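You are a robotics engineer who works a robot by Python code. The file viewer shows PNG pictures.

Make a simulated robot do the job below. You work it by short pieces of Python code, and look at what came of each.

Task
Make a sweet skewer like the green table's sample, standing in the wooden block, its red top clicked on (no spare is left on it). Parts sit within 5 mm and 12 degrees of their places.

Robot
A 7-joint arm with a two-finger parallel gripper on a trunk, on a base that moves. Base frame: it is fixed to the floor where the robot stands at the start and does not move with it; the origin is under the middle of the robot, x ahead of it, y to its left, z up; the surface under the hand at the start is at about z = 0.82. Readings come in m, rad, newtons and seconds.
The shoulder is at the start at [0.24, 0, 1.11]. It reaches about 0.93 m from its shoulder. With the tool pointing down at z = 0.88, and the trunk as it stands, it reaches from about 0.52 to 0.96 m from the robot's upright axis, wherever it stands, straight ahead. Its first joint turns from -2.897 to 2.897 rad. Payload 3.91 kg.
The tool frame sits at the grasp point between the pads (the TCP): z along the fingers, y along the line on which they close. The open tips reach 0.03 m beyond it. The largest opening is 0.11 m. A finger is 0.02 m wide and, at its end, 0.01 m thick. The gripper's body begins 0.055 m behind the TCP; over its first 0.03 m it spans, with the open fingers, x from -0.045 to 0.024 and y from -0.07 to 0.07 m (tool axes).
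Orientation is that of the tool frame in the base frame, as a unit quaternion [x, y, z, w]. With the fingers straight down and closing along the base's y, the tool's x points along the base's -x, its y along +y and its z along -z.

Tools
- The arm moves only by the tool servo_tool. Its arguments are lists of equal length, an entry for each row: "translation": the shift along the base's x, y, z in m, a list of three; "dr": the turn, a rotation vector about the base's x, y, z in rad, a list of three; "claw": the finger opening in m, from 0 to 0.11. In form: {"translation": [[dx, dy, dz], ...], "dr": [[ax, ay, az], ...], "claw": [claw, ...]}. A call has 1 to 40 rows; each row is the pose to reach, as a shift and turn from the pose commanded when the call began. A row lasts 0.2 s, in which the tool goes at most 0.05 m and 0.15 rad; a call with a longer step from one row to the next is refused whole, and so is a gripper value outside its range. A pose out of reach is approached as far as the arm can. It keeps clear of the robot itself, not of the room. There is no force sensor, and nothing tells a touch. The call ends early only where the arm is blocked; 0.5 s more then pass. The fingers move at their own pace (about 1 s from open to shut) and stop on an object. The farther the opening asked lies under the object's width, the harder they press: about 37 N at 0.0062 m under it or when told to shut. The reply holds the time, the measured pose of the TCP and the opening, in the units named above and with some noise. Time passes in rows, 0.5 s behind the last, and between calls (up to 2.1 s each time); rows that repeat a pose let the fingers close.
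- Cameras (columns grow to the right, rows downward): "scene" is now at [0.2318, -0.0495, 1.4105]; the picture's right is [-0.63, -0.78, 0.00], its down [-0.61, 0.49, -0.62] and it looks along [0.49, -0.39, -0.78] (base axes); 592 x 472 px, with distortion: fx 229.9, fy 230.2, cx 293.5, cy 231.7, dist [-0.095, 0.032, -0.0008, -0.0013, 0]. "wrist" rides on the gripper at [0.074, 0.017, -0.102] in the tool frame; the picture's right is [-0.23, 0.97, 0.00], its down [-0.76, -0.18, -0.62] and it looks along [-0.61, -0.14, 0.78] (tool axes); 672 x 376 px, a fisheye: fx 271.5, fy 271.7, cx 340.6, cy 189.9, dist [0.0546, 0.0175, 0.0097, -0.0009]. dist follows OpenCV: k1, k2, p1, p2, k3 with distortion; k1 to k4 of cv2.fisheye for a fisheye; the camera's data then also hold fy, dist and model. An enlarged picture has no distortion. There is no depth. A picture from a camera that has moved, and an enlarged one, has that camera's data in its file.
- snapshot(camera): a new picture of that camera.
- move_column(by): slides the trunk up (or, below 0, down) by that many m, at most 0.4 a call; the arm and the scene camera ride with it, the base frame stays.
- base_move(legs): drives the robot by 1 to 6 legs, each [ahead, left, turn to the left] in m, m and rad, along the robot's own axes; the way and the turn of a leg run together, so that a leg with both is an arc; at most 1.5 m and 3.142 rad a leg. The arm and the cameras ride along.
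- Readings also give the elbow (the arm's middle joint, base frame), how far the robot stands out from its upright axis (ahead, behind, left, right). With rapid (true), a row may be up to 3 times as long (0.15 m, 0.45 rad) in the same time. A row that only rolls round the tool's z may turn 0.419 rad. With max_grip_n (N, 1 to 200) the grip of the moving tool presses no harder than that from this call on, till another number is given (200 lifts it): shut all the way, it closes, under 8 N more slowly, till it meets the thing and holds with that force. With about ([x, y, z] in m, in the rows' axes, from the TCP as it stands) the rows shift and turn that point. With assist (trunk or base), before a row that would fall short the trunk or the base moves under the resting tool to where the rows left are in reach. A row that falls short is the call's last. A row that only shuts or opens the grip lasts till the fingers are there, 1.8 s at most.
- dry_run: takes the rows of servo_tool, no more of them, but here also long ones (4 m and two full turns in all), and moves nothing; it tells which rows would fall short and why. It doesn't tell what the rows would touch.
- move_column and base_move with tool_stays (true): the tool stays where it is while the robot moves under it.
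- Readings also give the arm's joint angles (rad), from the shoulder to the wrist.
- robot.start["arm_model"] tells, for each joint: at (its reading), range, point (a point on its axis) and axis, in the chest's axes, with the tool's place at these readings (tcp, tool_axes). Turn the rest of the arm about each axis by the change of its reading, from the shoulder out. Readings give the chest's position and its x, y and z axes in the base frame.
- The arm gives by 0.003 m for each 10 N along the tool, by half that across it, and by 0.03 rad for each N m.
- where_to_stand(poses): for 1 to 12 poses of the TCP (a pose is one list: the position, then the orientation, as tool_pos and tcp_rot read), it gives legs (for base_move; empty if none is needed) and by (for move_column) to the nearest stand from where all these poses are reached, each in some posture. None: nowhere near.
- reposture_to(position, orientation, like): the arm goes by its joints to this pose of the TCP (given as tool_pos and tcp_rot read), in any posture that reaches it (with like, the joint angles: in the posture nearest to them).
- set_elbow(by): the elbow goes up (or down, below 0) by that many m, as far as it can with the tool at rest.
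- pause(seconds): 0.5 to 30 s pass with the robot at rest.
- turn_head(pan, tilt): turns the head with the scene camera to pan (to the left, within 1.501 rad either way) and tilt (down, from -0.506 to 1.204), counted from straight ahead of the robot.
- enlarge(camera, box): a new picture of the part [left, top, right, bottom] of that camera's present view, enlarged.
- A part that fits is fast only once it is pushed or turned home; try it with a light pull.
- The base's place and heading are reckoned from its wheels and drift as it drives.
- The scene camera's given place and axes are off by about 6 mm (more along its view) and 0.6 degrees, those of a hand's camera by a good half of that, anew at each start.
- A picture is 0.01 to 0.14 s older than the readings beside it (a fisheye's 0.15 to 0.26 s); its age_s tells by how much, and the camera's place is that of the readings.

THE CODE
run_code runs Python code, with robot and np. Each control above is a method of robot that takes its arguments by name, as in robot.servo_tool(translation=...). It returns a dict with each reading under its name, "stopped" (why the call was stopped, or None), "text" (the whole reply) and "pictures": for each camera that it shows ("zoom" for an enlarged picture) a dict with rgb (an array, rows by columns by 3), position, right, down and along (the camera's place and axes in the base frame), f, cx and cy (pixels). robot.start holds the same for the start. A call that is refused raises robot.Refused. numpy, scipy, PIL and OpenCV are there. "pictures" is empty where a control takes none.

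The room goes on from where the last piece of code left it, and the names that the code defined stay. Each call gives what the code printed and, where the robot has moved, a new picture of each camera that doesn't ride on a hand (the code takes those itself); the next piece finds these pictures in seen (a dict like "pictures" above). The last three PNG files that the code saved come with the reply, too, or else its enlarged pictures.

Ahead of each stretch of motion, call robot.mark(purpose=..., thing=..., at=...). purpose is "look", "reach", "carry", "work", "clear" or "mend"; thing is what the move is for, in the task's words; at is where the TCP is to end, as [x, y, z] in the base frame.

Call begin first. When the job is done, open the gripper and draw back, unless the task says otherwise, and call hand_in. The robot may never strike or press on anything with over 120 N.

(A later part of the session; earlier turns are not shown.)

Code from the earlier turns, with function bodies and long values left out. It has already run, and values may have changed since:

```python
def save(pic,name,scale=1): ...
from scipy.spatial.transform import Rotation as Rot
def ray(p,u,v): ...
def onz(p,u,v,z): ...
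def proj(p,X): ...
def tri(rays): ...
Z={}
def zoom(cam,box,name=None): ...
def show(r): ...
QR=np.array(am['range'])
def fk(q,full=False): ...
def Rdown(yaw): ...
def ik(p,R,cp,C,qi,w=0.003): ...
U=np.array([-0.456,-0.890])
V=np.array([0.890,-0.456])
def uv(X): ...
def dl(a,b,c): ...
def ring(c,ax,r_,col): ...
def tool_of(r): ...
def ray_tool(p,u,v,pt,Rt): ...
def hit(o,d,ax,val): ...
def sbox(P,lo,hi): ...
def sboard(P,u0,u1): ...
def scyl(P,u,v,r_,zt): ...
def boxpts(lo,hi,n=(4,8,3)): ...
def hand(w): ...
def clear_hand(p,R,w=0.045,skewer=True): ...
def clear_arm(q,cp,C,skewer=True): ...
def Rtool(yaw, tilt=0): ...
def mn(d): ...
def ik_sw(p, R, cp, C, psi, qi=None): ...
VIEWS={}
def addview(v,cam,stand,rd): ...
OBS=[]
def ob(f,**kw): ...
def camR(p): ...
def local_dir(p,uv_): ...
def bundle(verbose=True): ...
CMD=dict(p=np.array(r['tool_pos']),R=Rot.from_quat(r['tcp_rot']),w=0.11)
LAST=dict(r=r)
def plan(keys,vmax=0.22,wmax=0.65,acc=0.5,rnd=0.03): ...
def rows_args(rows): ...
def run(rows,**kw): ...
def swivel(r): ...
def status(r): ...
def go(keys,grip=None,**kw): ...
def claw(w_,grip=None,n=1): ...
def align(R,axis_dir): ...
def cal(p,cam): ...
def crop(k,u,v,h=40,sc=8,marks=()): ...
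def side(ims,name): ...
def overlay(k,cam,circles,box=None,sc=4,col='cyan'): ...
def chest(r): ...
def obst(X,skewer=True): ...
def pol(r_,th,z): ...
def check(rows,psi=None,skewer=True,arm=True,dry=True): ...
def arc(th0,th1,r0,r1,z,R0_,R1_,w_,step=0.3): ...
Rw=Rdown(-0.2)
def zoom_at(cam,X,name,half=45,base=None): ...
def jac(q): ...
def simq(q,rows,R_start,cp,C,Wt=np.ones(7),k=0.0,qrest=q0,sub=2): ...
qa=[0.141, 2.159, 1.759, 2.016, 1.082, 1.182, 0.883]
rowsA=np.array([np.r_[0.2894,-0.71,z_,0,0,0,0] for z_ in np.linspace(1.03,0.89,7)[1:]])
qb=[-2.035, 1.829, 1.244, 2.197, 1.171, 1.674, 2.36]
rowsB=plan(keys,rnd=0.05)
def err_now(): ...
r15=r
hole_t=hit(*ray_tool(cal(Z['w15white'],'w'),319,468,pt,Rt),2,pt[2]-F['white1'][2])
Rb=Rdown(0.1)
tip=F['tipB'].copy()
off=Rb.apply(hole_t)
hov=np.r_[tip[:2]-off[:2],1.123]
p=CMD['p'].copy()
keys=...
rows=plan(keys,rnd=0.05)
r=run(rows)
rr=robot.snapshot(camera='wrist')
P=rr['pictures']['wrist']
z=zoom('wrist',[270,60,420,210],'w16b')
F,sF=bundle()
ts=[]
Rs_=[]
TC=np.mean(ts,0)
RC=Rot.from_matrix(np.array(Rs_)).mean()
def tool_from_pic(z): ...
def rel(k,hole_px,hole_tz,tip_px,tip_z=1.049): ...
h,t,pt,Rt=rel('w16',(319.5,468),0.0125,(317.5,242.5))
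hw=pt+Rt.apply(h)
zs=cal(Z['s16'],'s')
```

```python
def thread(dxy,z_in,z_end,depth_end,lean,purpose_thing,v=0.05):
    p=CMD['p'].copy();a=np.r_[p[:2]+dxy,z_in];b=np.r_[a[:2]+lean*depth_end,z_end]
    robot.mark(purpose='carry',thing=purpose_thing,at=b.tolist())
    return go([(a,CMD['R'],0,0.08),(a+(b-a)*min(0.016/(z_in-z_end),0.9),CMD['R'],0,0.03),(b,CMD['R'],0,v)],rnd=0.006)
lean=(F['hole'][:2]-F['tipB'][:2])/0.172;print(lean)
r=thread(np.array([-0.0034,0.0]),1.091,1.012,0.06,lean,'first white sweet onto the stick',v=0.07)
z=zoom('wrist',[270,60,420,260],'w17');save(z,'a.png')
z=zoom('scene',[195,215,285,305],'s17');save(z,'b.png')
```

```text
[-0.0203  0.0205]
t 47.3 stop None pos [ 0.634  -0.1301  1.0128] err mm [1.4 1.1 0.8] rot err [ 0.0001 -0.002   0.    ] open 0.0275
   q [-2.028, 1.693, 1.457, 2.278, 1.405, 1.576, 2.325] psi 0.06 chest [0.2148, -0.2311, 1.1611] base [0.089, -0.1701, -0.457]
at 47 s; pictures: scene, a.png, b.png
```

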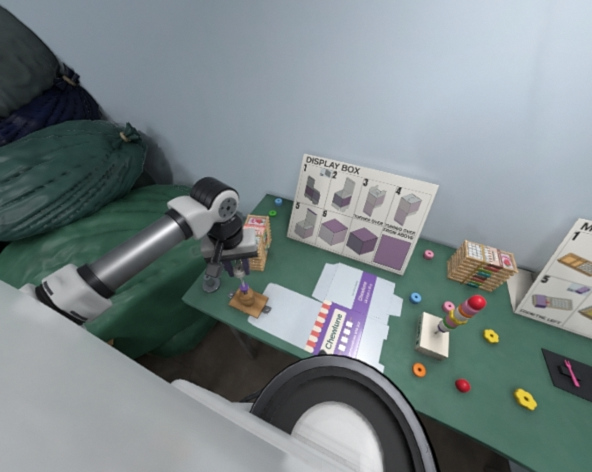

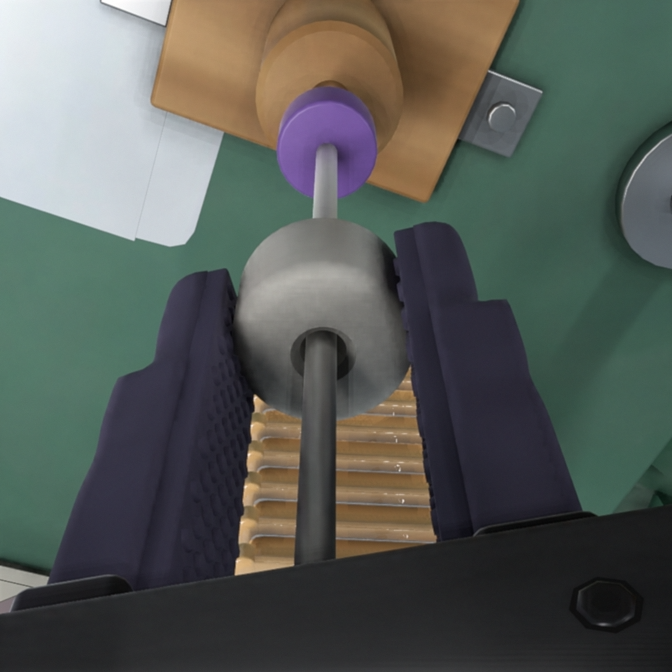

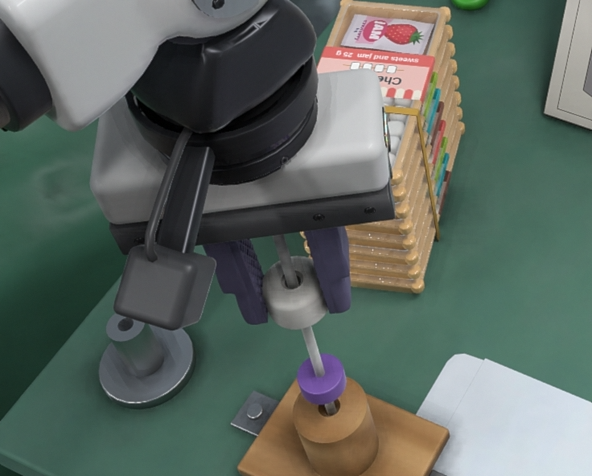

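```python
TZ=0.819
gA=F['green'].copy();gB=onz(cal(Z['w2green'],'w'),396,401,gA[2]);print(gA,uv(gA),gB,uv(gB))
for f in('slBL','slBR','slFL','slFR','bdBL','tblBL','blue2'): print(f,uv(F[f]))
cp,C=chest(r);qn=np.array(r['joint angles'])
for nm,g in(('A',gA),('B',gB)):
    for yaw in (0,0.2,0.4,0.6,0.9,1.2,1.5):
        R=Rtool(yaw,0).as_matrix();p=np.r_[g[:2],0.851];out=[]
        for psi in(0.3,0.6,0.9):
            q,e,ps=ik_sw(p,R,cp,C,psi,qn);out.append('%.3f %.2f %s'%(e,ps,mn(clear_arm(q,cp,C))))
        print(nm,yaw,mn(clear_hand(p,R,0.046)),out,q.round(2))
```

```text
[ 1.0085 -0.1993  0.8285] [-0.2825  0.9884  0.8285] [ 0.9458 -0.1441  0.8285] [-0.303   0.9074  0.8285]
slBL [-0.2849  0.8403  0.9436]
slBR [-0.2234  0.8586  0.943 ]
slFL [-0.2484  0.7148  0.9427]
slFR [-0.1872  0.733   0.9423]
bdBL [-0.1772  0.9     0.8227]
tblBL [-0.3637  1.0924  0.8249]
blue2 [-0.2863  1.0526  0.8422]
A 0 ('wall', 0.028) ["0.001 0.30 ('skewer', 0.009)", "0.004 0.58 ('skewer', 0.025)", "0.008 0.82 ('skewer', 0.043)"] [-0.77  1.64  2.37  0.61  0.85  1.2   3.  ]
A 0.2 ('wall', 0.023) ["0.000 0.30 ('skewer', 0.009)", "0.000 0.60 ('skewer', 0.025)", "0.000 0.90 ('skewer', 0.04)"] [-0.72  1.61  2.48  0.48  0.71  1.24  2.89]
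A 0.4 ('wall', 0.02) ["0.000 0.30 ('skewer', 0.009)", "0.000 0.60 ('skewer', 0.025)", "0.000 0.90 ('skewer', 0.04)"] [-0.72  1.61  2.48  0.48  0.71  1.24  2.69]
A 0.6 ('wall', 0.021) ["0.000 0.30 ('skewer', 0.009)", "0.000 0.60 ('skewer', 0.025)", "0.000 0.90 ('skewer', 0.04)"] [-0.72  1.61  2.48  0.48  0.71  1.24  2.49]
A 0.9 ('board1', 0.008) ["0.000 0.30 ('skewer', 0.009)", "0.000 0.60 ('skewer', 0.025)", "0.000 0.90 ('skewer', 0.04)"] [-0.72  1.61  2.48  0.48  0.71  1.24  2.19]
A 1.2 ('board1', 0.005) ["0.000 0.30 ('skewer', 0.009)", "0.000 0.60 ('skewer', 0.025)", "0.000 0.90 ('skewer', 0.04)"] [-0.72  1.61  2.48  0.48  0.71  1.24  1.89]
A 1.5 ('board1', -0.0) ["0.000 0.30 ('skewer', 0.009)", "0.000 0.60 ('skewer', 0.025)", "0.000 0.90 ('skewer', 0.04)"] [-0.72  1.61  2.48  0.48  0.71  1.24  1.59]
B 0 ('stackL', -0.007) ["0.000 0.30 ('skewer', 0.033)", "0.000 0.60 ('skewer', 0.064)", "0.000 0.90 ('stackL', 0.09)"] [-0.98  1.81  2.46  1.02  0.8   1.03  2.98]
B 0.2 ('stackL', -0.007) ["0.000 0.30 ('skewer', 0.033)", "0.000 0.60 ('skewer', 0.064)", "0.000 0.90 ('stackL', 0.09)"] [-0.98  1.81  2.46  1.02  0.8   1.03  2.78]
B 0.4 ('stackL', -0.007) ["0.000 0.30 ('skewer', 0.033)", "0.000 0.60 ('skewer', 0.064)", "0.000 0.90 ('stackL', 0.09)"] [-0.98  1.81  2.46  1.02  0.8   1.03  2.58]
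B 0.6 ('stackL', -0.007) ["0.000 0.30 ('skewer', 0.033)", "0.000 0.60 ('skewer', 0.064)", "0.000 0.90 ('stackL', 0.09)"] [-0.98  1.81  2.46  1.02  0.8   1.03  2.38]
B 0.9 ('stackL', -0.005) ["0.000 0.30 ('skewer', 0.033)", "0.000 0.60 ('skewer', 0.064)", "0.000 0.90 ('stackL', 0.09)"] [-0.98  1.81  2.46  1.02  0.8   1.03  2.08]
B 1.2 ('stackL', -0.001) ["0.000 0.30 ('skewer', 0.033)", "0.000 0.60 ('skewer', 0.064)", "0.000 0.90 ('stackL', 0.09)"] [-0.98  1.81  2.46  1.02  0.8   1.03  1.78]
B 1.5 ('stackL', 0.003) ["0.000 0.30 ('skewer', 0.033)", "0.000 0.60 ('skewer', 0.065)", "0.000 0.90 ('stackL', 0.09)"] [-0.98  1.81  2.46  1.02  0.8   1.03  1.48]
at 47 s; pictures: none, as the robot has not moved
```

```python
for yaw in np.arange(1.4,4.4,0.2):
    R=Rtool(yaw,0).as_matrix();print(round(yaw,1),'B',mn(clear_hand(np.r_[gB[:2],0.851],R,0.046)),'A',mn(clear_hand(np.r_[gA[:2],0.851],R,0.046)))
def simq(q,rows,R_start,cp,C,k=0.5,mar=0.11,sub=2):
    q=np.array(q,float);out=[];p_prev,R_prev=fk(q);rng=QR[:,1]-QR[:,0]
    for row in rows:
        pl=C.T@(row[:3]-cp);Rl=C.T@(Rot.from_rotvec(row[3:6])*R_start).as_matrix();dv=Rot.from_matrix(Rl@R_prev.T).as_rotvec()
        for s_ in range(1,sub+1):
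            pt_=p_prev+(pl-p_prev)*s_/sub;Rt_=Rot.from_rotvec(dv*s_/sub).as_matrix()@R_prev
            for it in range(3):
                J,p,R=jac(q);e=np.r_[pt_-p,Rot.from_matrix(Rt_@R.T).as_rotvec()];Jp=J.T@np.linalg.inv(J@J.T+1e-6*np.eye(6));dq=Jp@e
                if it==0: dq+=k*(np.eye(7)-Jp@J)@(np.clip(q,QR[:,0]+mar*rng,QR[:,1]-mar*rng)-q)
                q=np.clip(q+dq,QR[:,0],QR[:,1])
        p_prev,R_prev=pl,Rl;out.append(q.copy())
    return np.array(out)
for k,mar in((0.5,0.11),(1,0.11),(1,0.13),(0.5,0.15)):
    A=simq(qa,rowsA,Rw,cp,C,k,mar)[-1];B=simq(qb,rowsB,Rdown(0.1),cp,C,k,mar)[-1];D=simq([0.22,1.749,1.97,2.012,1.576,1.131,0.684],rows,Rw,cp,C,k,mar)[-1]
    print(k,mar,[round(swivel({'joint angles':x}),2) for x in(A,B,D)],'seen 0.37 0.23 0.06')
```

```text
1.4 B ('stackL', 0.003) A ('board1', -0.0)
1.6 B ('stackL', 0.001) A ('board1', 0.001)
1.8 B ('stackL', -0.001) A ('board1', 0.006)
2.0 B ('stackL', -0.006) A ('board1', 0.015)
2.2 B ('stackL', -0.011) A ('wall', 0.008)
2.4 B ('stackL', -0.006) A ('wall', 0.001)
2.6 B ('stackL', 0.001) A ('wall', -0.001)
2.8 B ('stackL', 0.01) A ('wall', -0.005)
3.0 B ('stackL', 0.019) A ('wall', -0.008)
3.2 B ('stackL', 0.016) A ('wall', -0.007)
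3.4 B ('stackL', 0.013) A ('wall', -0.001)
3.6 B ('stackL', 0.002) A ('wall', 0.008)
3.8 B ('stackL', 0.0) A ('wall', 0.021)
4.0 B ('stackL', -0.012) A ('wall', 0.031)
4.2 B ('stackL', -0.009) A ('wall', 0.034)
4.4 B ('stackL', -0.003) A ('wall', 0.028)
0.5 0.11 [0.32, 0.15, 0.11] seen 0.37 0.23 0.06
1 0.11 [0.26, 0.14, 0.13] seen 0.37 0.23 0.06
1 0.13 [0.18, 0.15, 0.11] seen 0.37 0.23 0.06
0.5 0.15 [0.18, 0.16, 0.08] seen 0.37 0.23 0.06
at 47 s; pictures: none, as the robot has not moved
```

```python
def check(rows,skewer=True,dry=True,lim=0.06,skip=0):
    worst={};cp,C=chest(LAST['r']);Q=simq(LAST['r']['joint angles'],rows,CMD['R'],cp,C,0.3,0.11)
    for i,(row,q) in enumerate(zip(rows,Q)):
        R=(Rot.from_rotvec(row[3:6])*CMD['R']).as_matrix()
        cl={'hand-'+k:v for k,v in clear_hand(row[:3],R,max(row[6],0.03),skewer and i>=skip).items()}
        cl.update({'arm-'+k:v for k,v in clear_arm(q,cp,C,True).items()})
        for k,v in cl.items():
            if k not in worst or v<worst[k][0]: worst[k]=(round(v,3),i)
    print(len(rows),'rows; clearances',{k:v for k,v in worst.items() if v[0]<lim},'end psi %.2f'%swivel({'joint angles':Q[-1]}),Q[-1].round(2))
    if dry: print(robot.dry_run(**rows_args(rows))['text'])
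    return Q
robot.mark(purpose='clear',thing='first white sweet',at=CMD['p'].tolist())
r=claw(0.046)
z=zoom('scene',[195,215,285,305],'s18');save(z,'b.png')
p=CMD['p'].copy();Rgr=Rdown(0.3);hov=np.r_[gA[:2]+[-0.004,0],1.0]
keys=[(np.r_[p[:2],1.115],Rb,0.046),(np.r_[0.80,-0.15,1.10],Rdown(0.2),0.046),(np.r_[hov[:2]+[-0.03,0.005],1.05],Rgr,0.046),(hov,Rgr,0.046)]
rows=plan(keys,rnd=0.025);Q=check(rows,skip=5);print(rows[:8,:3])
```

```text
t 48.0 stop None pos [ 0.634  -0.1302  1.0131] err mm [1.4 1.  1.1] rot err [ 0.0001 -0.002   0.    ] open 0.0464
   q [-2.028, 1.693, 1.456, 2.278, 1.405, 1.576, 2.323] psi 0.06 chest [0.2148, -0.2311, 1.1611] base [0.089, -0.1701, -0.457]
14 rows; clearances {'hand-wall': (0.025, 13), 'hand-board1': (0.048, 13)} end psi 0.15 [-0.89  1.68  1.69  0.64  1.41  1.58  2.63]
every row is in reach
[[ 0.6326 -0.1312  1.0215]
 [ 0.6326 -0.1312  1.0501]
 [ 0.6327 -0.1312  1.0924]
 [ 0.6631 -0.1346  1.1123]
 [ 0.7056 -0.1394  1.1085]
 [ 0.7481 -0.1442  1.1046]
 [ 0.7906 -0.1493  1.1004]
 [ 0.8315 -0.158   1.091 ]]
at 48 s; pictures: scene, b.png
```

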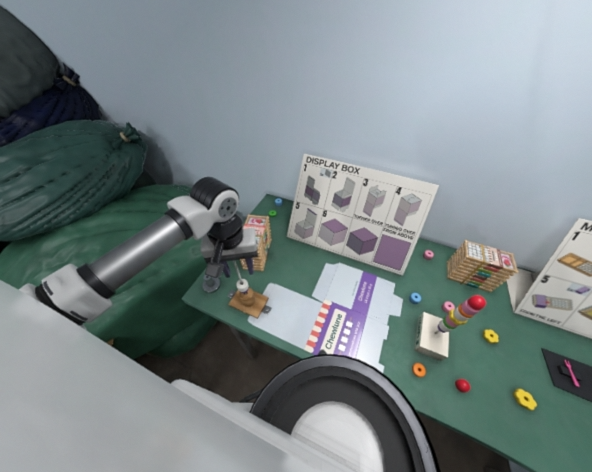

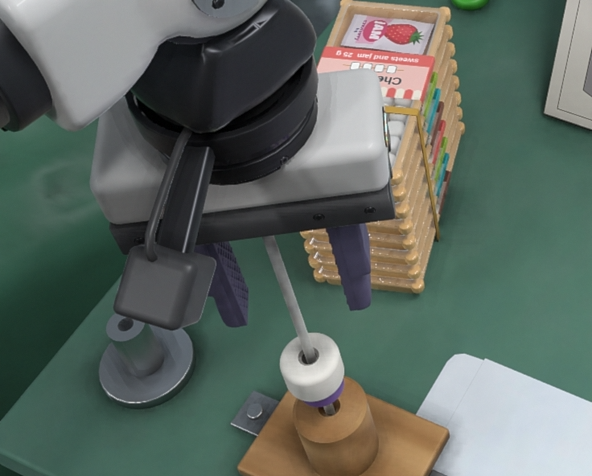

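```python
robot.mark(purpose='reach',thing='green ring',at=hov.tolist())
r=run(rows);print(r['elbow'])
def elbow(by):
    r=robot.set_elbow(by=by);LAST['r']=r;status(r);print(r['elbow'],[l for l in r['text'].split('\n') if 'reach' in l]);return r
if swivel(r)<0.6: r=elbow(0.07)
addview('w19','w',2,r)
Z['w19']=robot.snapshot(camera='wrist')['pictures']['wrist'];save(Z['w19'],'a.png',2)
z=zoom_at('wrist',gA,'w19green',70,Z['w19']);save(z,'b.png');print(proj(cal(z,'w'),[gA,gB,F['blue2'],F['slBL'],F['slBR'],F['tblBL']]))
```

```text
t 51.3 stop None pos [ 1.0046 -0.1984  1.0003] err mm [0.1 0.9 0.3] rot err [-0.0026  0.0037 -0.0009] open 0.0464
   q [-0.888, 1.655, 1.639, 0.635, 1.464, 1.6, 2.637] psi 0.09 chest [0.2139, -0.2313, 1.1647] base [0.089, -0.1701, -0.457]
[0.6449, -0.1578, 1.1943]
t 52.9 stop None pos [ 1.0046 -0.1982  1.0004] err mm [0.1 1.1 0.4] rot err [-0.002  -0.0003 -0.0009] open 0.0464
   q [-0.759, 1.883, 2.491, 0.63, 0.628, 1.372, 2.77] psi 0.95 chest [0.2138, -0.2312, 1.1646] base [0.089, -0.1701, -0.457]
[0.6459, -0.1937, 1.248] []
[[  335.6518   373.97  ]
 [  620.238     74.7898]
 [  223.7747   615.4801]
 [ 1243.9289  -803.3428]
 [  529.69   -1154.905 ]
 [  387.852    801.5745]]
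at 53 s; pictures: scene, a.png, b.png
```

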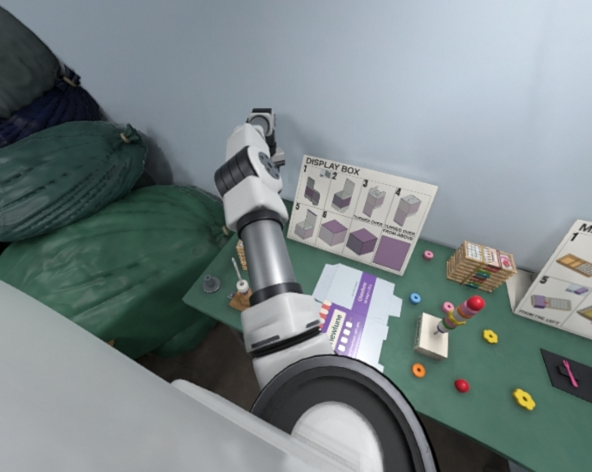

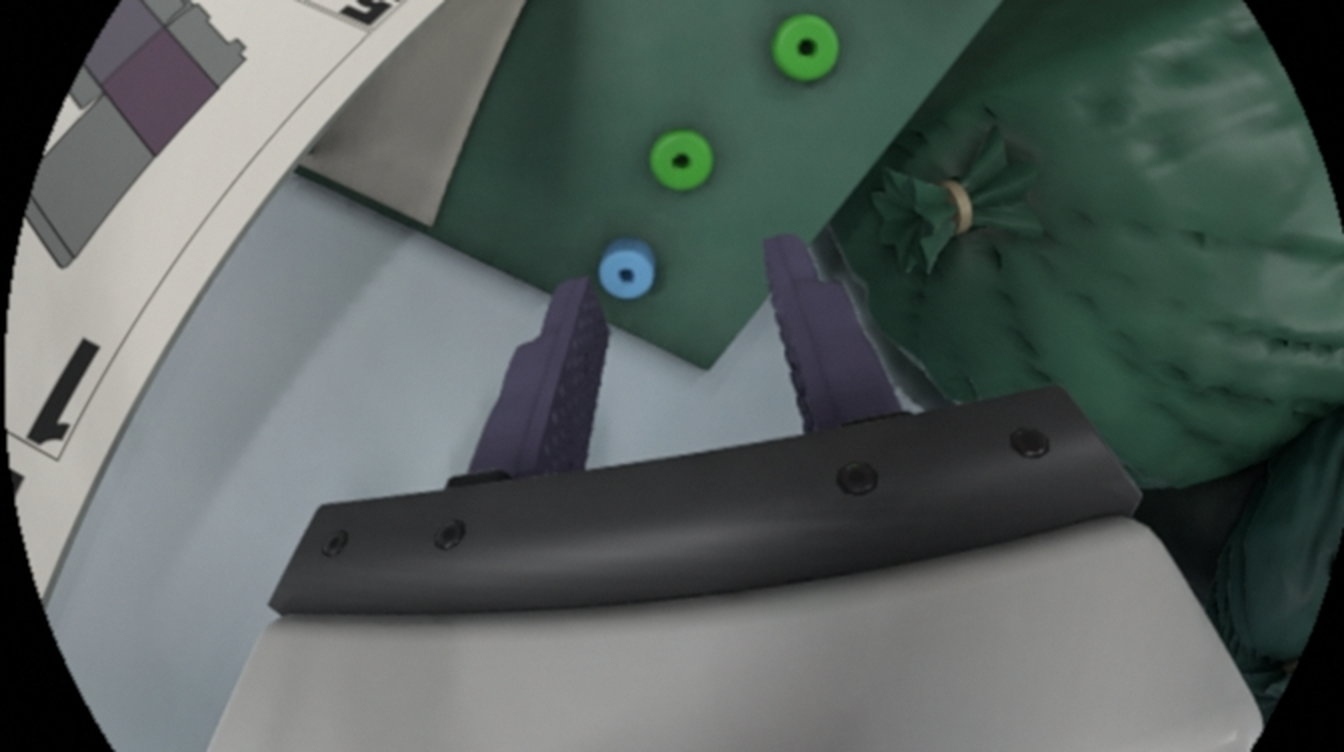

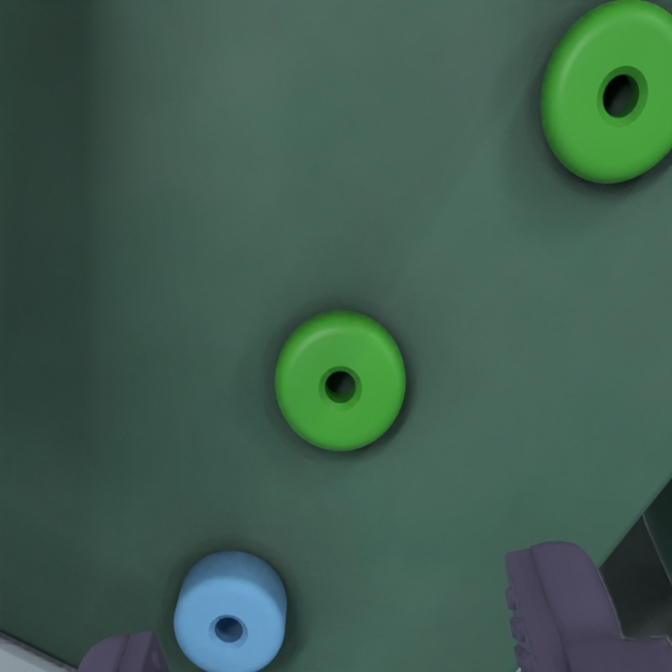

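```python
ob('green',w19green=(340,387));ob('blue2',w19green=(229,630));ob('greenB',w19green=(622,94),w2green=(396,401));ob('tblBL',w19=(353.5,184))
import time
def refit(v=False):
    global F,sF
    for i in range(2): F,sF=bundle(v and i==1)
refit()
for f in('green','greenB','blue2','tblBL','pc2','tipB'): print(f,F[f],sF[f],uv(F[f]))
zz=cal(Z['w19green'],'w');c=onz(zz,340,387,0.829);print(c,'dia',np.linalg.norm(onz(zz,275,381,0.824)-onz(zz,406,381,0.824)))
print('wall v',[uv(onz(cal(Z['w19'],'w'),*a,0.818)) for a in[(353.5,184),(250,133),(217,115)]])
pt,Rt=tool_from_pic(Z['w19green']);print(pt,CMD['p'])
pg=np.r_[c[:2]-(pt-CMD['p'])[:2],0.8505]
rows=plan([(pg+[0,0,0.05],Rgr,0.046),(pg,Rgr,0.046,0.08)]);Q=check(rows)
```

```text
green [ 1.0115 -0.1986  0.8266] [0.0009 0.0006 0.0017] [-0.2845  0.9908  0.8266]
greenB [ 0.9486 -0.1432  0.8271] [0.0007 0.0006 0.0014] [-0.3051  0.9096  0.8271]
blue2 [ 1.0732 -0.2244  0.8384] [0.0015 0.0006 0.0023] [-0.2897  1.0575  0.8384]
tblBL [ 1.147  -0.1729  0.819 ] [0.0046 0.0011 0.0042] [-0.3692  1.0997  0.819 ]
pc2 [ 0.6906 -0.2083  0.8173] [0.0007 0.0005 0.0013] [-0.1295  0.7096  0.8173]
tipB [ 0.6364 -0.1317  1.0493] [0.0008 0.0003 0.0014] [-0.173   0.6265  1.0493]
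[ 1.0114 -0.1979  0.829 ] dia 0.03229651902453008
wall v [array([-0.3706,  1.101 ,  0.818 ]), array([-0.2244,  1.0997,  0.818 ]), array([-0.1794,  1.0968,  0.818 ])]
[ 1.0062 -0.1978  1.001 ] [ 1.0045 -0.1993  1.    ]
8 rows; clearances {'hand-wall': (0.02, 7), 'hand-board1': (0.043, 1), 'hand-stackL': (0.033, 6), 'arm-skewer': (0.019, 7)} end psi 0.42 [-0.76  1.51  2.01  0.42  1.19  1.33  2.75]
every row is in reach
at 53 s; pictures: scene
```

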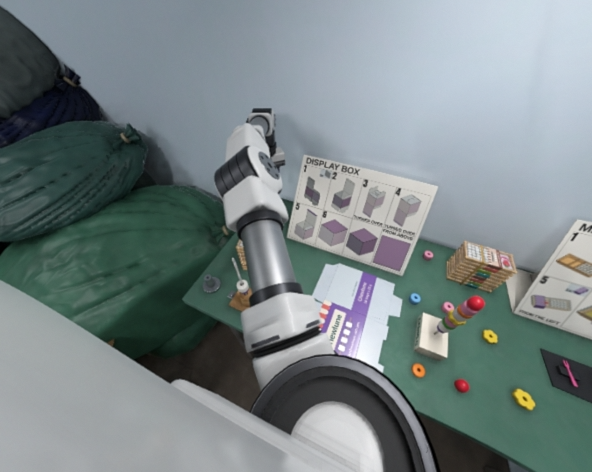

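```python
robot.mark(purpose='reach',thing='green ring',at=pg.tolist())
r=go([(np.r_[pg[:2],0.872],Rgr,0.046)]);print(r['elbow'])
cp,C=chest(r);print(mn(clear_arm(np.array(r['joint angles']),cp,C)))
addview('w20','w',2,r)
z=zoom('wrist',[270,60,420,210],'w20green');save(z,'a.png');print(proj(cal(z,'w'),F['green']))
```

```text
t 54.5 stop None pos [ 1.0101 -0.1979  0.8739] err mm [0.4 1.5 1.9] rot err [-0.0003  0.002  -0.0009] open 0.0464
   q [-0.771, 1.602, 2.199, 0.501, 0.99, 1.316, 2.742] psi 0.62 chest [0.2137, -0.2312, 1.1607] base [0.089, -0.1701, -0.457]
[0.6568, -0.1929, 1.1471]
('skewer', 0.036)
[315.5626 346.016 ]
at 54 s; pictures: scene, a.png
```

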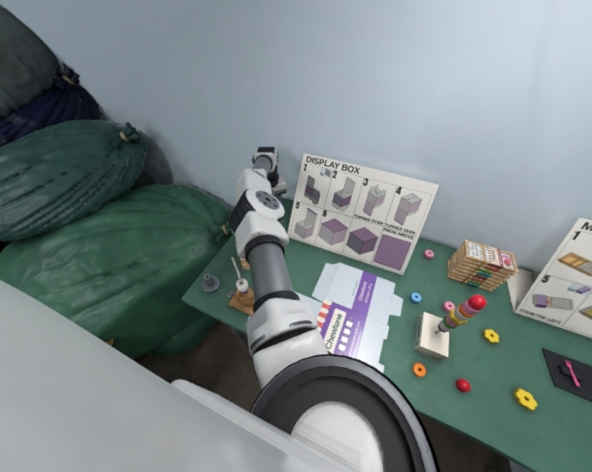

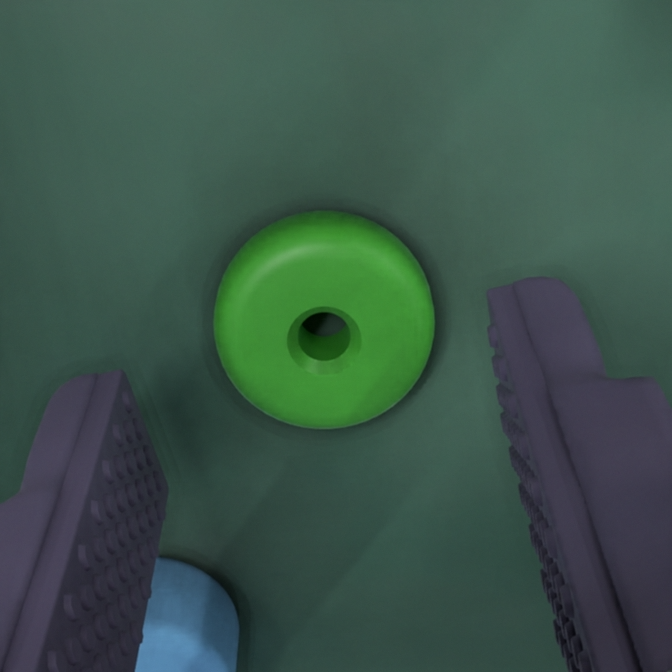

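```python
z1=cal(Z['w19green'],'w');z2=cal(Z['w20green'],'w')
for zq in(0.818,0.821,0.824,0.827): print(zq,np.linalg.norm(onz(z1,275,381,zq)-onz(z1,406,381,zq)),np.linalg.norm(onz(z2,214,320,zq)-onz(z2,435,320,zq)))
print(tri([ray(z1,340,387),ray(z2,324,340)]))
pt,Rt=tool_from_pic(Z['w20green']);c=onz(z2,324,340,0.829);print(pt,c,CMD['p'])
pg=np.r_[CMD['p'][:2]+(c-pt)[:2]*0.8,0.8495]
robot.mark(purpose='reach',thing='green ring',at=pg.tolist())
r=go([(pg,Rgr,0.046,0.06)])
z=zoom('wrist',[270,60,420,210],'w21');save(z,'a.png')
r=claw(0.0,grip=12)
z=zoom('wrist',[270,60,420,210],'w22');save(z,'b.png')
```

```text
0.818 0.032993279326279934 0.03316596328941084
0.821 0.03264489917540501 0.032527345493474885
0.824 0.03229651902453008 0.03188872769753889
0.827 0.031948138873655135 0.03125010990160297
(array([ 1.014 , -0.1975,  0.8193]), [0.0002918041005116102, 0.0002918041005115466])
[ 1.0103 -0.1984  0.8724] [ 1.0093 -0.1975  0.829 ] [ 1.0097 -0.1994  0.872 ]
t 55.5 stop None pos [ 1.0086 -0.1958  0.8504] err mm [-0.3  2.9  0.9] rot err [-0.0003  0.002  -0.0009] open 0.0464
   q [-0.752, 1.555, 2.199, 0.447, 0.997, 1.302, 2.765] psi 0.61 chest [0.2139, -0.2313, 1.1606] base [0.089, -0.1701, -0.457]
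t 57.2 stop None pos [ 1.0085 -0.1958  0.8504] err mm [-0.4  2.9  0.9] rot err [-0.0003  0.002  -0.0009] open 0.0306
   q [-0.754, 1.557, 2.199, 0.45, 0.997, 1.3, 2.765] psi 0.61 chest [0.2139, -0.2313, 1.1606] base [0.089, -0.1701, -0.457]
at 57 s; pictures: scene, a.png, b.png
```

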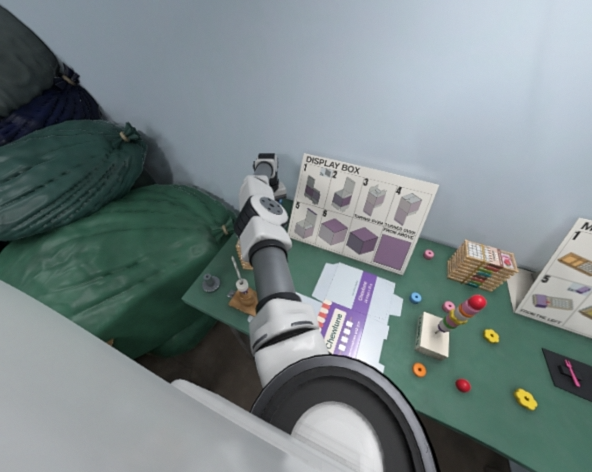

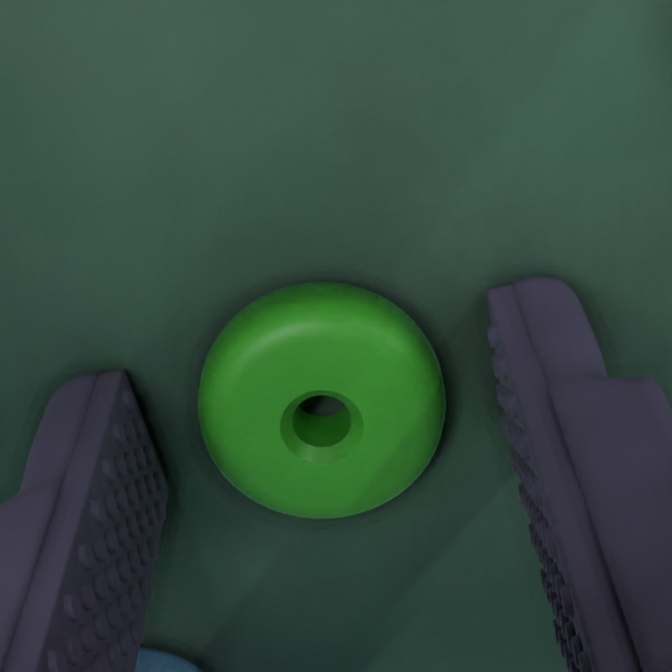

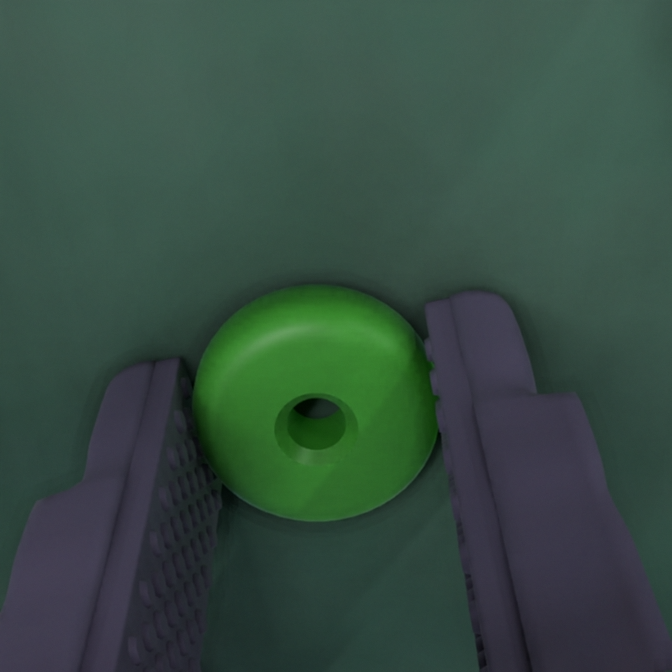

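```python
def width_at(k,uL,uR,v,tzs):
    zz=cal(Z[k],'w');pt,Rt=tool_from_pic(Z[k])
    for tz in tzs:
        a=hit(*ray_tool(zz,uL,v,pt,Rt),2,tz);b=hit(*ray_tool(zz,uR,v,pt,Rt),2,tz);print(k,tz,'dia %.4f'%np.linalg.norm(a-b),'centre',(a+b)/2)
width_at('w22',193,440.5,403,(0.022,0.025,0.028,0.031))
width_at('w21',198,445.5,400,(0.022,0.025,0.028,0.031))
width_at('w14white',190,429,444,(0.012,0.015,0.018))
z3=cal(Z['w21'],'w')
for zq in(0.818,0.821,0.824,0.827): print(zq,np.linalg.norm(onz(z1,275,381,zq)-onz(z1,406,381,zq)),np.linalg.norm(onz(z3,198,400,zq)-onz(z3,445.5,400,zq)))
print(tool_from_pic(Z['w21'])[0])
```

```text
w22 0.022 dia 0.0309 centre [0.0027 0.0004 0.022 ]
w22 0.025 dia 0.0317 centre [0.001 0.    0.025]
w22 0.028 dia 0.0324 centre [-0.0006 -0.0004  0.028 ]
w22 0.031 dia 0.0332 centre [-0.0022 -0.0007  0.031 ]
w21 0.022 dia 0.0309 centre [0.0029 0.0011 0.022 ]
w21 0.025 dia 0.0316 centre [0.0013 0.0008 0.025 ]
w21 0.028 dia 0.0324 centre [-0.0003  0.0004  0.028 ]
w21 0.031 dia 0.0331 centre [-0.0019  0.      0.031 ]
w14white 0.012 dia 0.0282 centre [ 0.003  -0.0004  0.012 ]
w14white 0.015 dia 0.0289 centre [ 0.0012 -0.0008  0.015 ]
w14white 0.018 dia 0.0297 centre [-0.0006 -0.0013  0.018 ]
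0.818 0.032993279326279934 0.03339252054807109
0.821 0.03264489917540501 0.03264156477995929
0.824 0.03229651902453008 0.03189060901184751
0.827 0.031948138873655135 0.031139653243735722
[ 1.0101 -0.1967  0.85  ]
at 57 s; pictures: none, as the robot has not moved
```

```python
p=CMD['p'].copy()
robot.mark(purpose='mend',thing='green ring (grip it deeper)',at=(p+[0,0,-0.003]).tolist())
r=run(np.array([np.r_[p,0,0,0,0.038],np.r_[p+[0,0,-0.0032],0,0,0,0.038]]))
r=claw(0.0,grip=12)
z=zoom('wrist',[270,60,420,210],'w23');save(z,'b.png')
```

```text
t 58.1 stop None pos [ 1.0085 -0.1956  0.8502] err mm [-0.4  3.1  3.9] rot err [-0.0023  0.0017 -0.0009] open 0.0376
   q [-0.752, 1.553, 2.199, 0.445, 0.997, 1.3, 2.766] psi 0.61 chest [0.2135, -0.2313, 1.1608] base [0.089, -0.1701, -0.457]
t 59.0 stop None pos [ 1.009  -0.1962  0.8502] err mm [0.1 2.5 3.9] rot err [-0.002  -0.0003 -0.0009] open 0.0306
   q [-0.75, 1.553, 2.197, 0.443, 0.998, 1.3, 2.765] psi 0.61 chest [0.2135, -0.2313, 1.1607] base [0.089, -0.1701, -0.457]
at 59 s; pictures: scene, b.png
```

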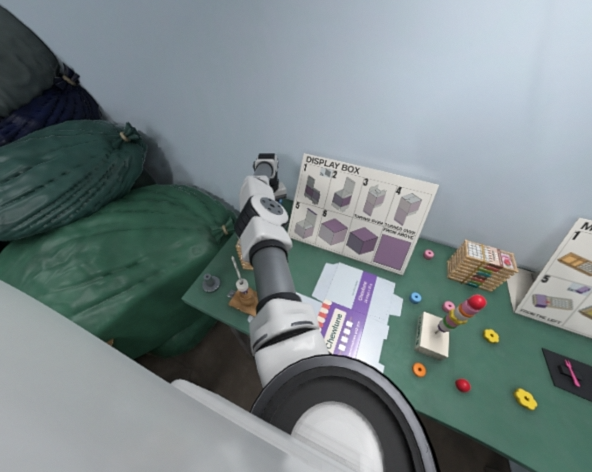

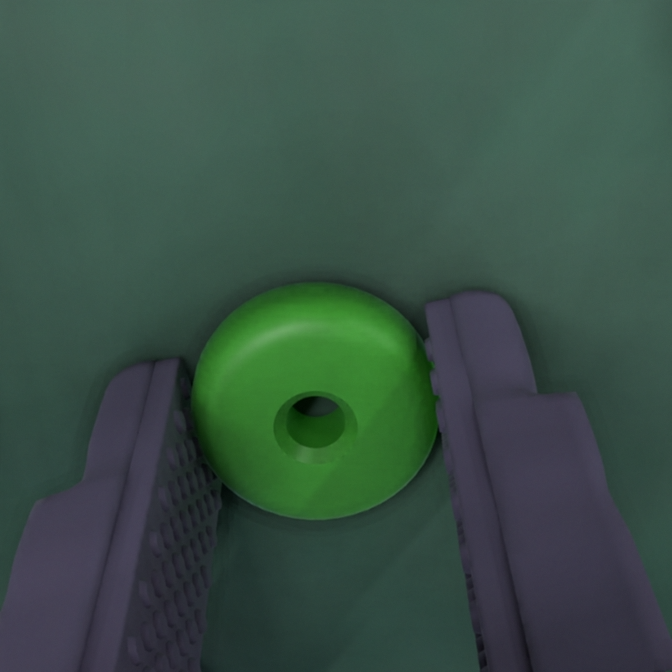

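```python
TZ=0.82
def find_tip_scene(name):
    z=zoom('scene',[215,240,255,280],name);return z
z=find_tip_scene('s23');side([crop('s23',z['rgb'].shape[1]//2,z['rgb'].shape[0]//2,150,3)],'a.png');print(z['rgb'].shape,proj(cal(z,'s'),F['tipB']))
```

```text
(476, 592, 3) [296.09   182.4799]
at 59 s; pictures: a.png
```

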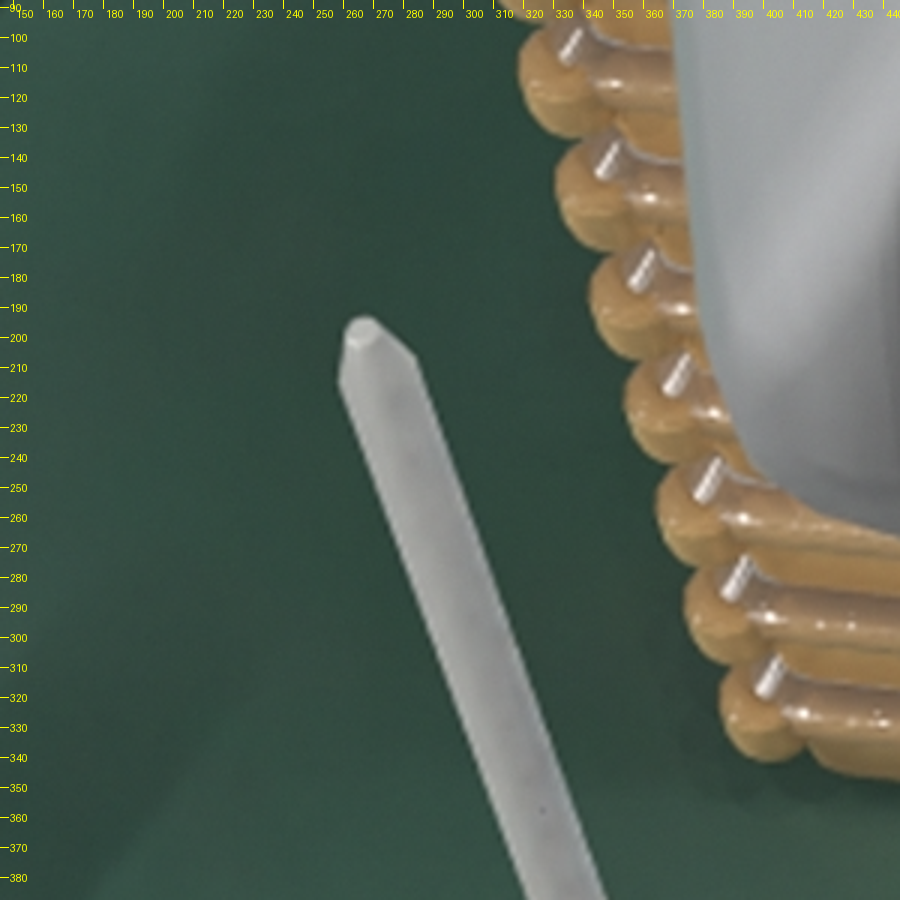

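```python
tip=onz(cal(Z['s23'],'s'),266,198,1.049);print(tip)
hov=np.r_[tip[:2]+[-0.002,-0.001],1.118]
p=CMD['p'].copy()
keys=[(np.r_[p[:2]+[-0.001,0],0.875],Rgr,0,0.1),(np.r_[p[:2]+[-0.008,0.002],1.0],Rgr,0),(np.r_[0.90,-0.17,1.10],Rdown(0.25),0),(np.r_[0.74,-0.14,1.122],Rdown(0.15),0),(hov,Rb,0)]
rows=plan(keys,rnd=0.05);Q=check(rows)
robot.mark(purpose='carry',thing='green ring to the stick',at=hov.tolist())
r=run(rows)
z=zoom('wrist',[270,60,420,210],'w24');save(z,'a.png');print(proj(cal(z,'w'),tip))
z=zoom('scene',[195,215,285,305],'s24');save(z,'b.png');print(proj(cal(z,'s'),tip))
```

```text
[ 0.6334 -0.1262  1.049 ]
16 rows; clearances {'hand-wall': (0.021, 0), 'hand-board1': (0.043, 3), 'hand-stackL': (0.032, 0), 'hand-skewer': (0.036, 14), 'arm-skewer': (0.024, 0)} end psi 0.13 [-2.05  1.87  1.24  2.18  1.13  1.65  2.39]
every row is in reach
t 63.3 stop None pos [ 0.6321 -0.1267  1.1178] err mm [ 0.7  0.5 -0.2] rot err [ 0.002   0.0001 -0.006 ] open 0.0303
   q [-2.042, 1.84, 1.225, 2.18, 1.15, 1.689, 2.375] psi 0.09 chest [0.215, -0.2304, 1.1587] base [0.089, -0.1701, -0.457]
[331.3364 285.9631]
[259.4778 217.3872]
at 63 s; pictures: scene, a.png, b.png
```

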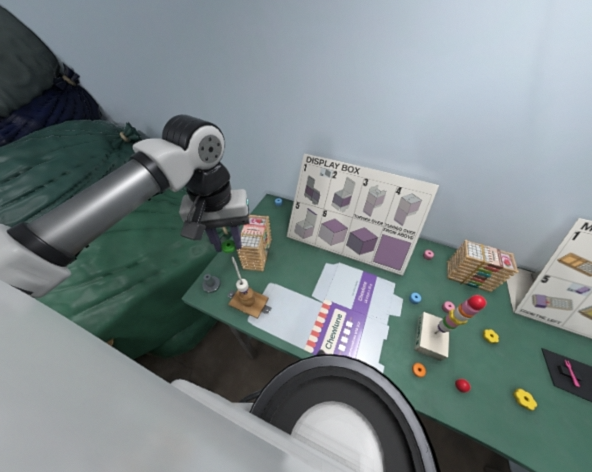

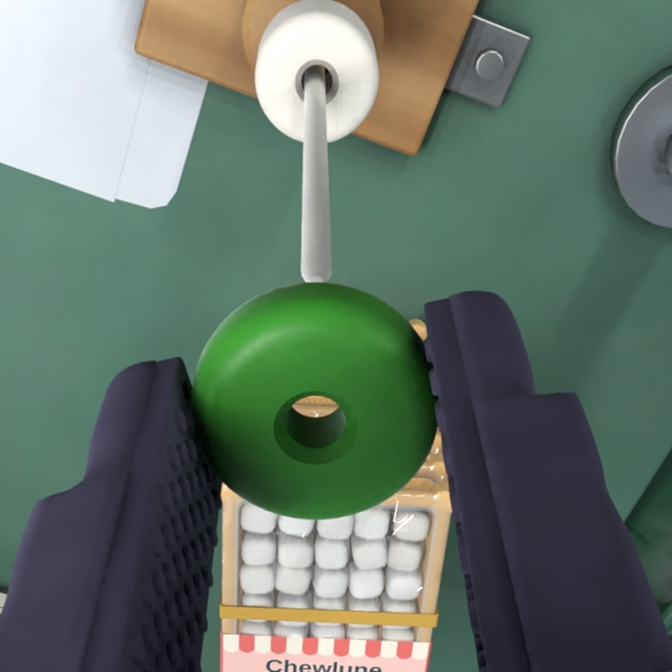

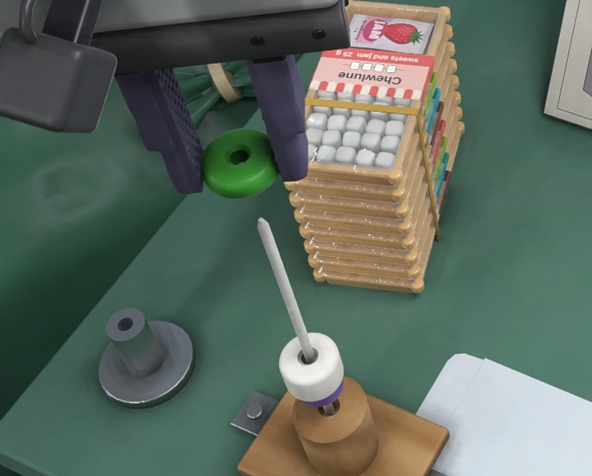

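```python
side([crop('w24',316,280),crop('s24',250,188,50,6)],'a.png')
def align2(wk,hole_px,hole_tz,tip_px,sk=None,shole=None,stip=None):
    h,t,pt,Rt=rel(wk,hole_px,hole_tz,tip_px);hw=pt+Rt.apply(h);d=t-hw;print('wrist: tip-hole',d)
    if sk:
        zs=cal(Z[sk],'s');d2=onz(zs,*stip,1.049)-onz(zs,*shole,hw[2]);print('scene: tip-hole',d2,onz(zs,*stip,1.049))
    return d,t
d,t=align2('w24',(315.5,427.5),0.019,(316,281),'s24',(239,155),(261,220))
```

```text
tool(pic) [ 0.6317 -0.1281  1.1166] hole in tool [ 0.001  -0.0001  0.019 ] tip [ 0.6322 -0.1285  1.049 ]
wrist: tip-hole [ 0.0016 -0.0002 -0.0486]
scene: tip-hole [ 0.0032  0.0017 -0.0486] [ 0.6319 -0.1271  1.049 ]
at 63 s; pictures: a.png
```

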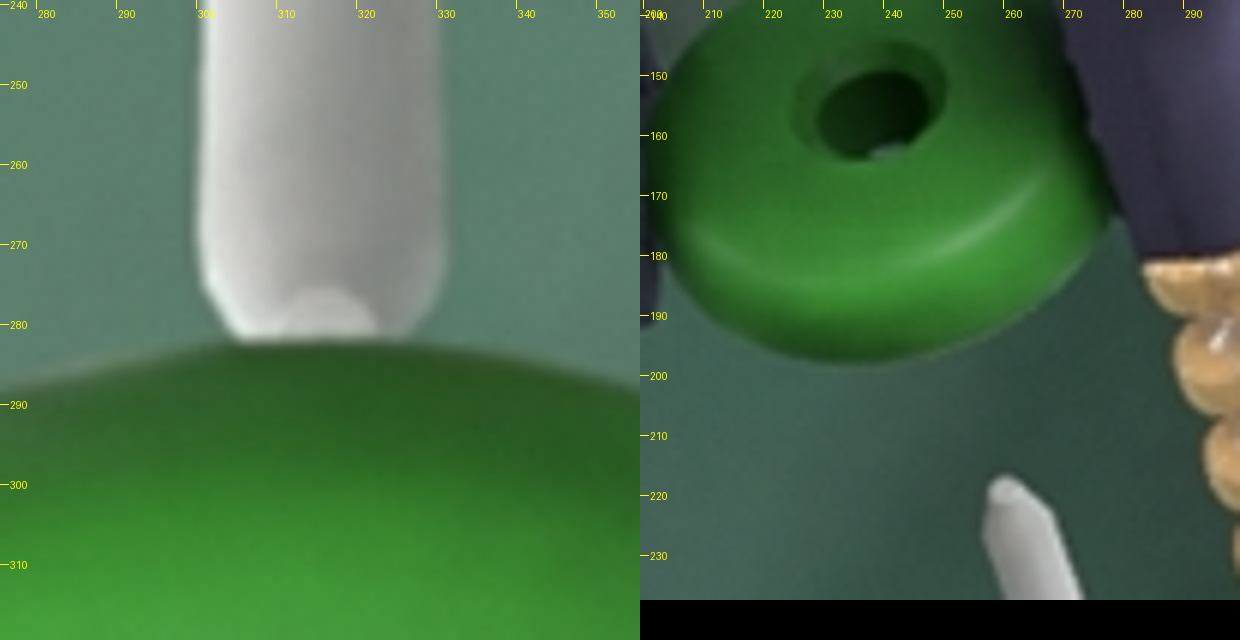

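```python
lean=(F['hole'][:2]-t[:2])/0.172
r=thread(np.array([0.0020,0.0002]),1.085,1.012,0.06,lean,'green ring onto the stick',v=0.07)
z=zoom('wrist',[270,60,420,260],'w25');save(z,'a.png')
```

```text
t 65.8 stop None pos [ 0.633  -0.1253  1.013 ] err mm [-0.7  1.5  1. ] rot err [ 0.0002 -0.004  -0.004 ] open 0.0303
   q [-2.039, 1.716, 1.459, 2.276, 1.391, 1.56, 2.34] psi 0.09 chest [0.215, -0.2304, 1.159] base [0.089, -0.1701, -0.457]
at 66 s; pictures: scene, a.png
```

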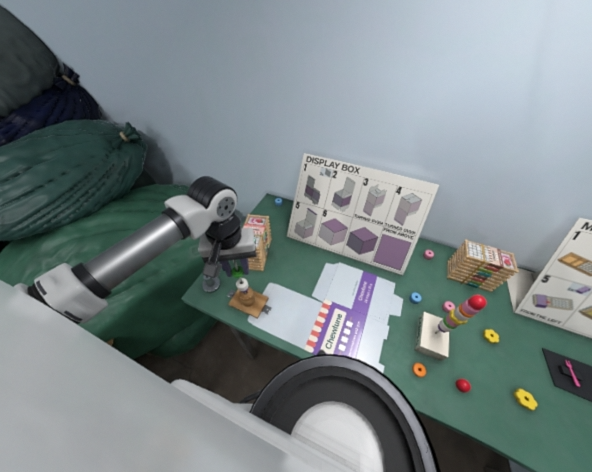

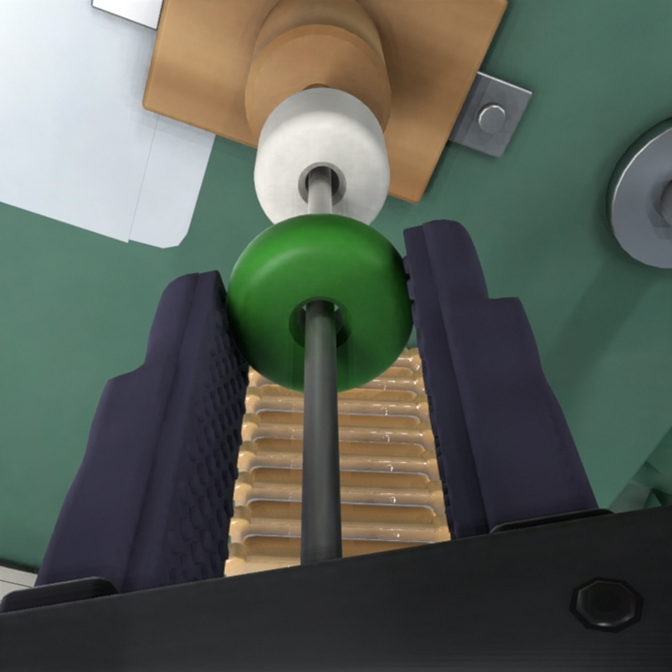

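```python
def obst(X,skewer=True):
    P=np.stack([X[:,:2]@U,X[:,:2]@V,X[:,2]],1)
    o=dict(wall=1.092-P[:,1],board1=sboard(P-[0,0.013,0],-0.178,0.244),board2=sboard(P-[0,0.01,0],0.572,1.01),
      stackR=sbox(P,(0.379,0.938,0.7),(0.519,1.010,0.949)),sample=scyl(P,0.338,0.723,0.018,1.06),sblock=sbox(P,(0.302,0.672,0.7),(0.375,0.775,0.858)))
    a=np.arctan2(0.0186,0.0615);c,s_=np.cos(a),np.sin(a);Q=P-[-0.236,0.787,0]
    o['stackL']=sbox(np.stack([c*Q[:,0]+s_*Q[:,1],-s_*Q[:,0]+c*Q[:,1],Q[:,2]],1),(-0.037,-0.070,0.7),(0.037,0.070,0.948))
    if skewer: o['skewer']=scyl(P,-0.174,0.622,0.018,1.052)
    return o
robot.mark(purpose='clear',thing='green ring',at=CMD['p'].tolist())
r=claw(0.046)
z=zoom('scene',[195,215,285,305],'s26');save(z,'c.png')
p=CMD['p'].copy();Rp=Rdown(0.2);print(F['pink1']);hov=np.r_[F['pink1'][:2],1.04]
keys=[(np.r_[p[:2],1.115],Rb,0.046),(np.r_[0.665,-0.40,1.115],Rdown(0.15),0.046),(np.r_[0.60,-0.67,1.11],Rp,0.046),(np.r_[hov[:2],1.08],Rp,0.046),(hov,Rp,0.046)]
rows=plan(keys,rnd=0.03);Q=check(rows,skip=4);print(rows[:5,:3])
```

```text
t 66.6 stop None pos [ 0.633  -0.1254  1.0131] err mm [-0.7  1.4  1.1] rot err [ 0.0002 -0.004  -0.004 ] open 0.0462
   q [-2.039, 1.716, 1.459, 2.276, 1.391, 1.559, 2.34] psi 0.09 chest [0.215, -0.2304, 1.159] base [0.089, -0.1701, -0.457]
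[ 0.5664 -0.7198  0.8412]
20 rows; clearances {'hand-sample': (0.05, 19), 'hand-skewer': (0.036, 4)} end psi 0.17 [-0.3   1.81  1.56  1.72  1.33  1.55  1.06]
every row is in reach
[[ 0.6337 -0.1268  1.0212]
 [ 0.6337 -0.1268  1.0486]
 [ 0.6337 -0.1271  1.0899]
 [ 0.6369 -0.155   1.115 ]
 [ 0.6417 -0.1969  1.115 ]]
at 67 s; pictures: scene, c.png
```

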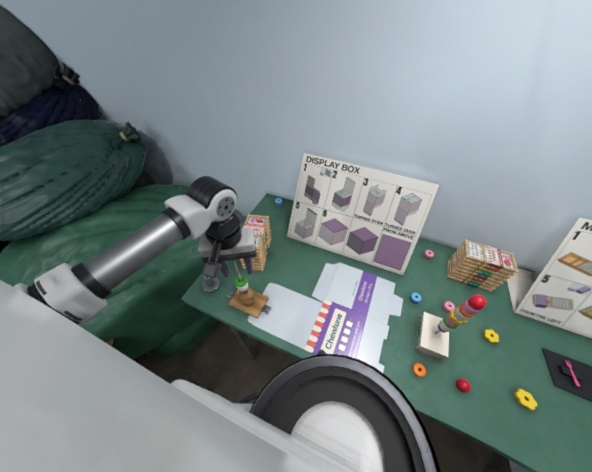

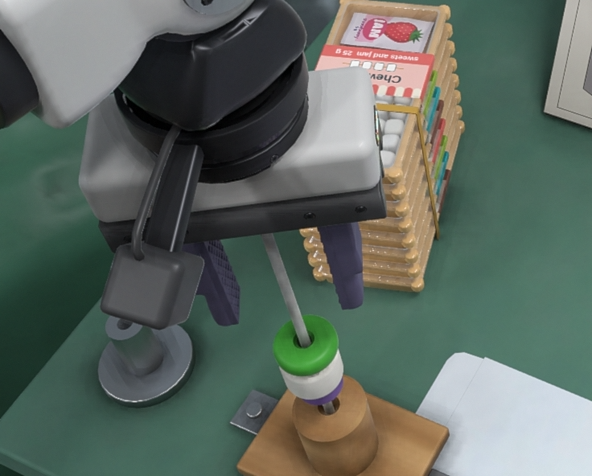

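```python
robot.mark(purpose='reach',thing='first pink sweet',at=hov.tolist())
r=run(rows);print(r['elbow'])
addview('w27','w',2,r);addview('s27','s',2,r)
Z['w27']=robot.snapshot(camera='wrist')['pictures']['wrist'];save(Z['w27'],'a.png',2)
z=zoom('wrist',[220,10,420,210],'w27mid');save(z,'b.png');print(proj(cal(z,'w'),[F['pink1'],F['white2'],F['pink2'],F['blue']]))
z=zoom('scene',[380,170,540,300],'s27hand');save(z,'c.png')
```

```text
t 71.0 stop None pos [ 0.5657 -0.7197  1.038 ] err mm [-0.7  0.1 -2. ] rot err [ 0.0038  0.0024 -0.0076] open 0.0462
   q [-0.298, 1.852, 1.6, 1.726, 1.295, 1.501, 1.077] psi 0.23 chest [0.2146, -0.2306, 1.1613] base [0.089, -0.1701, -0.457]
[0.6387, -0.366, 1.2581]
[[409.8231 261.8776]
 [143.7787 282.5939]
 [376.587  656.8574]
 [639.936  351.49  ]]
at 71 s; pictures: scene, a.png, b.png, c.png
```

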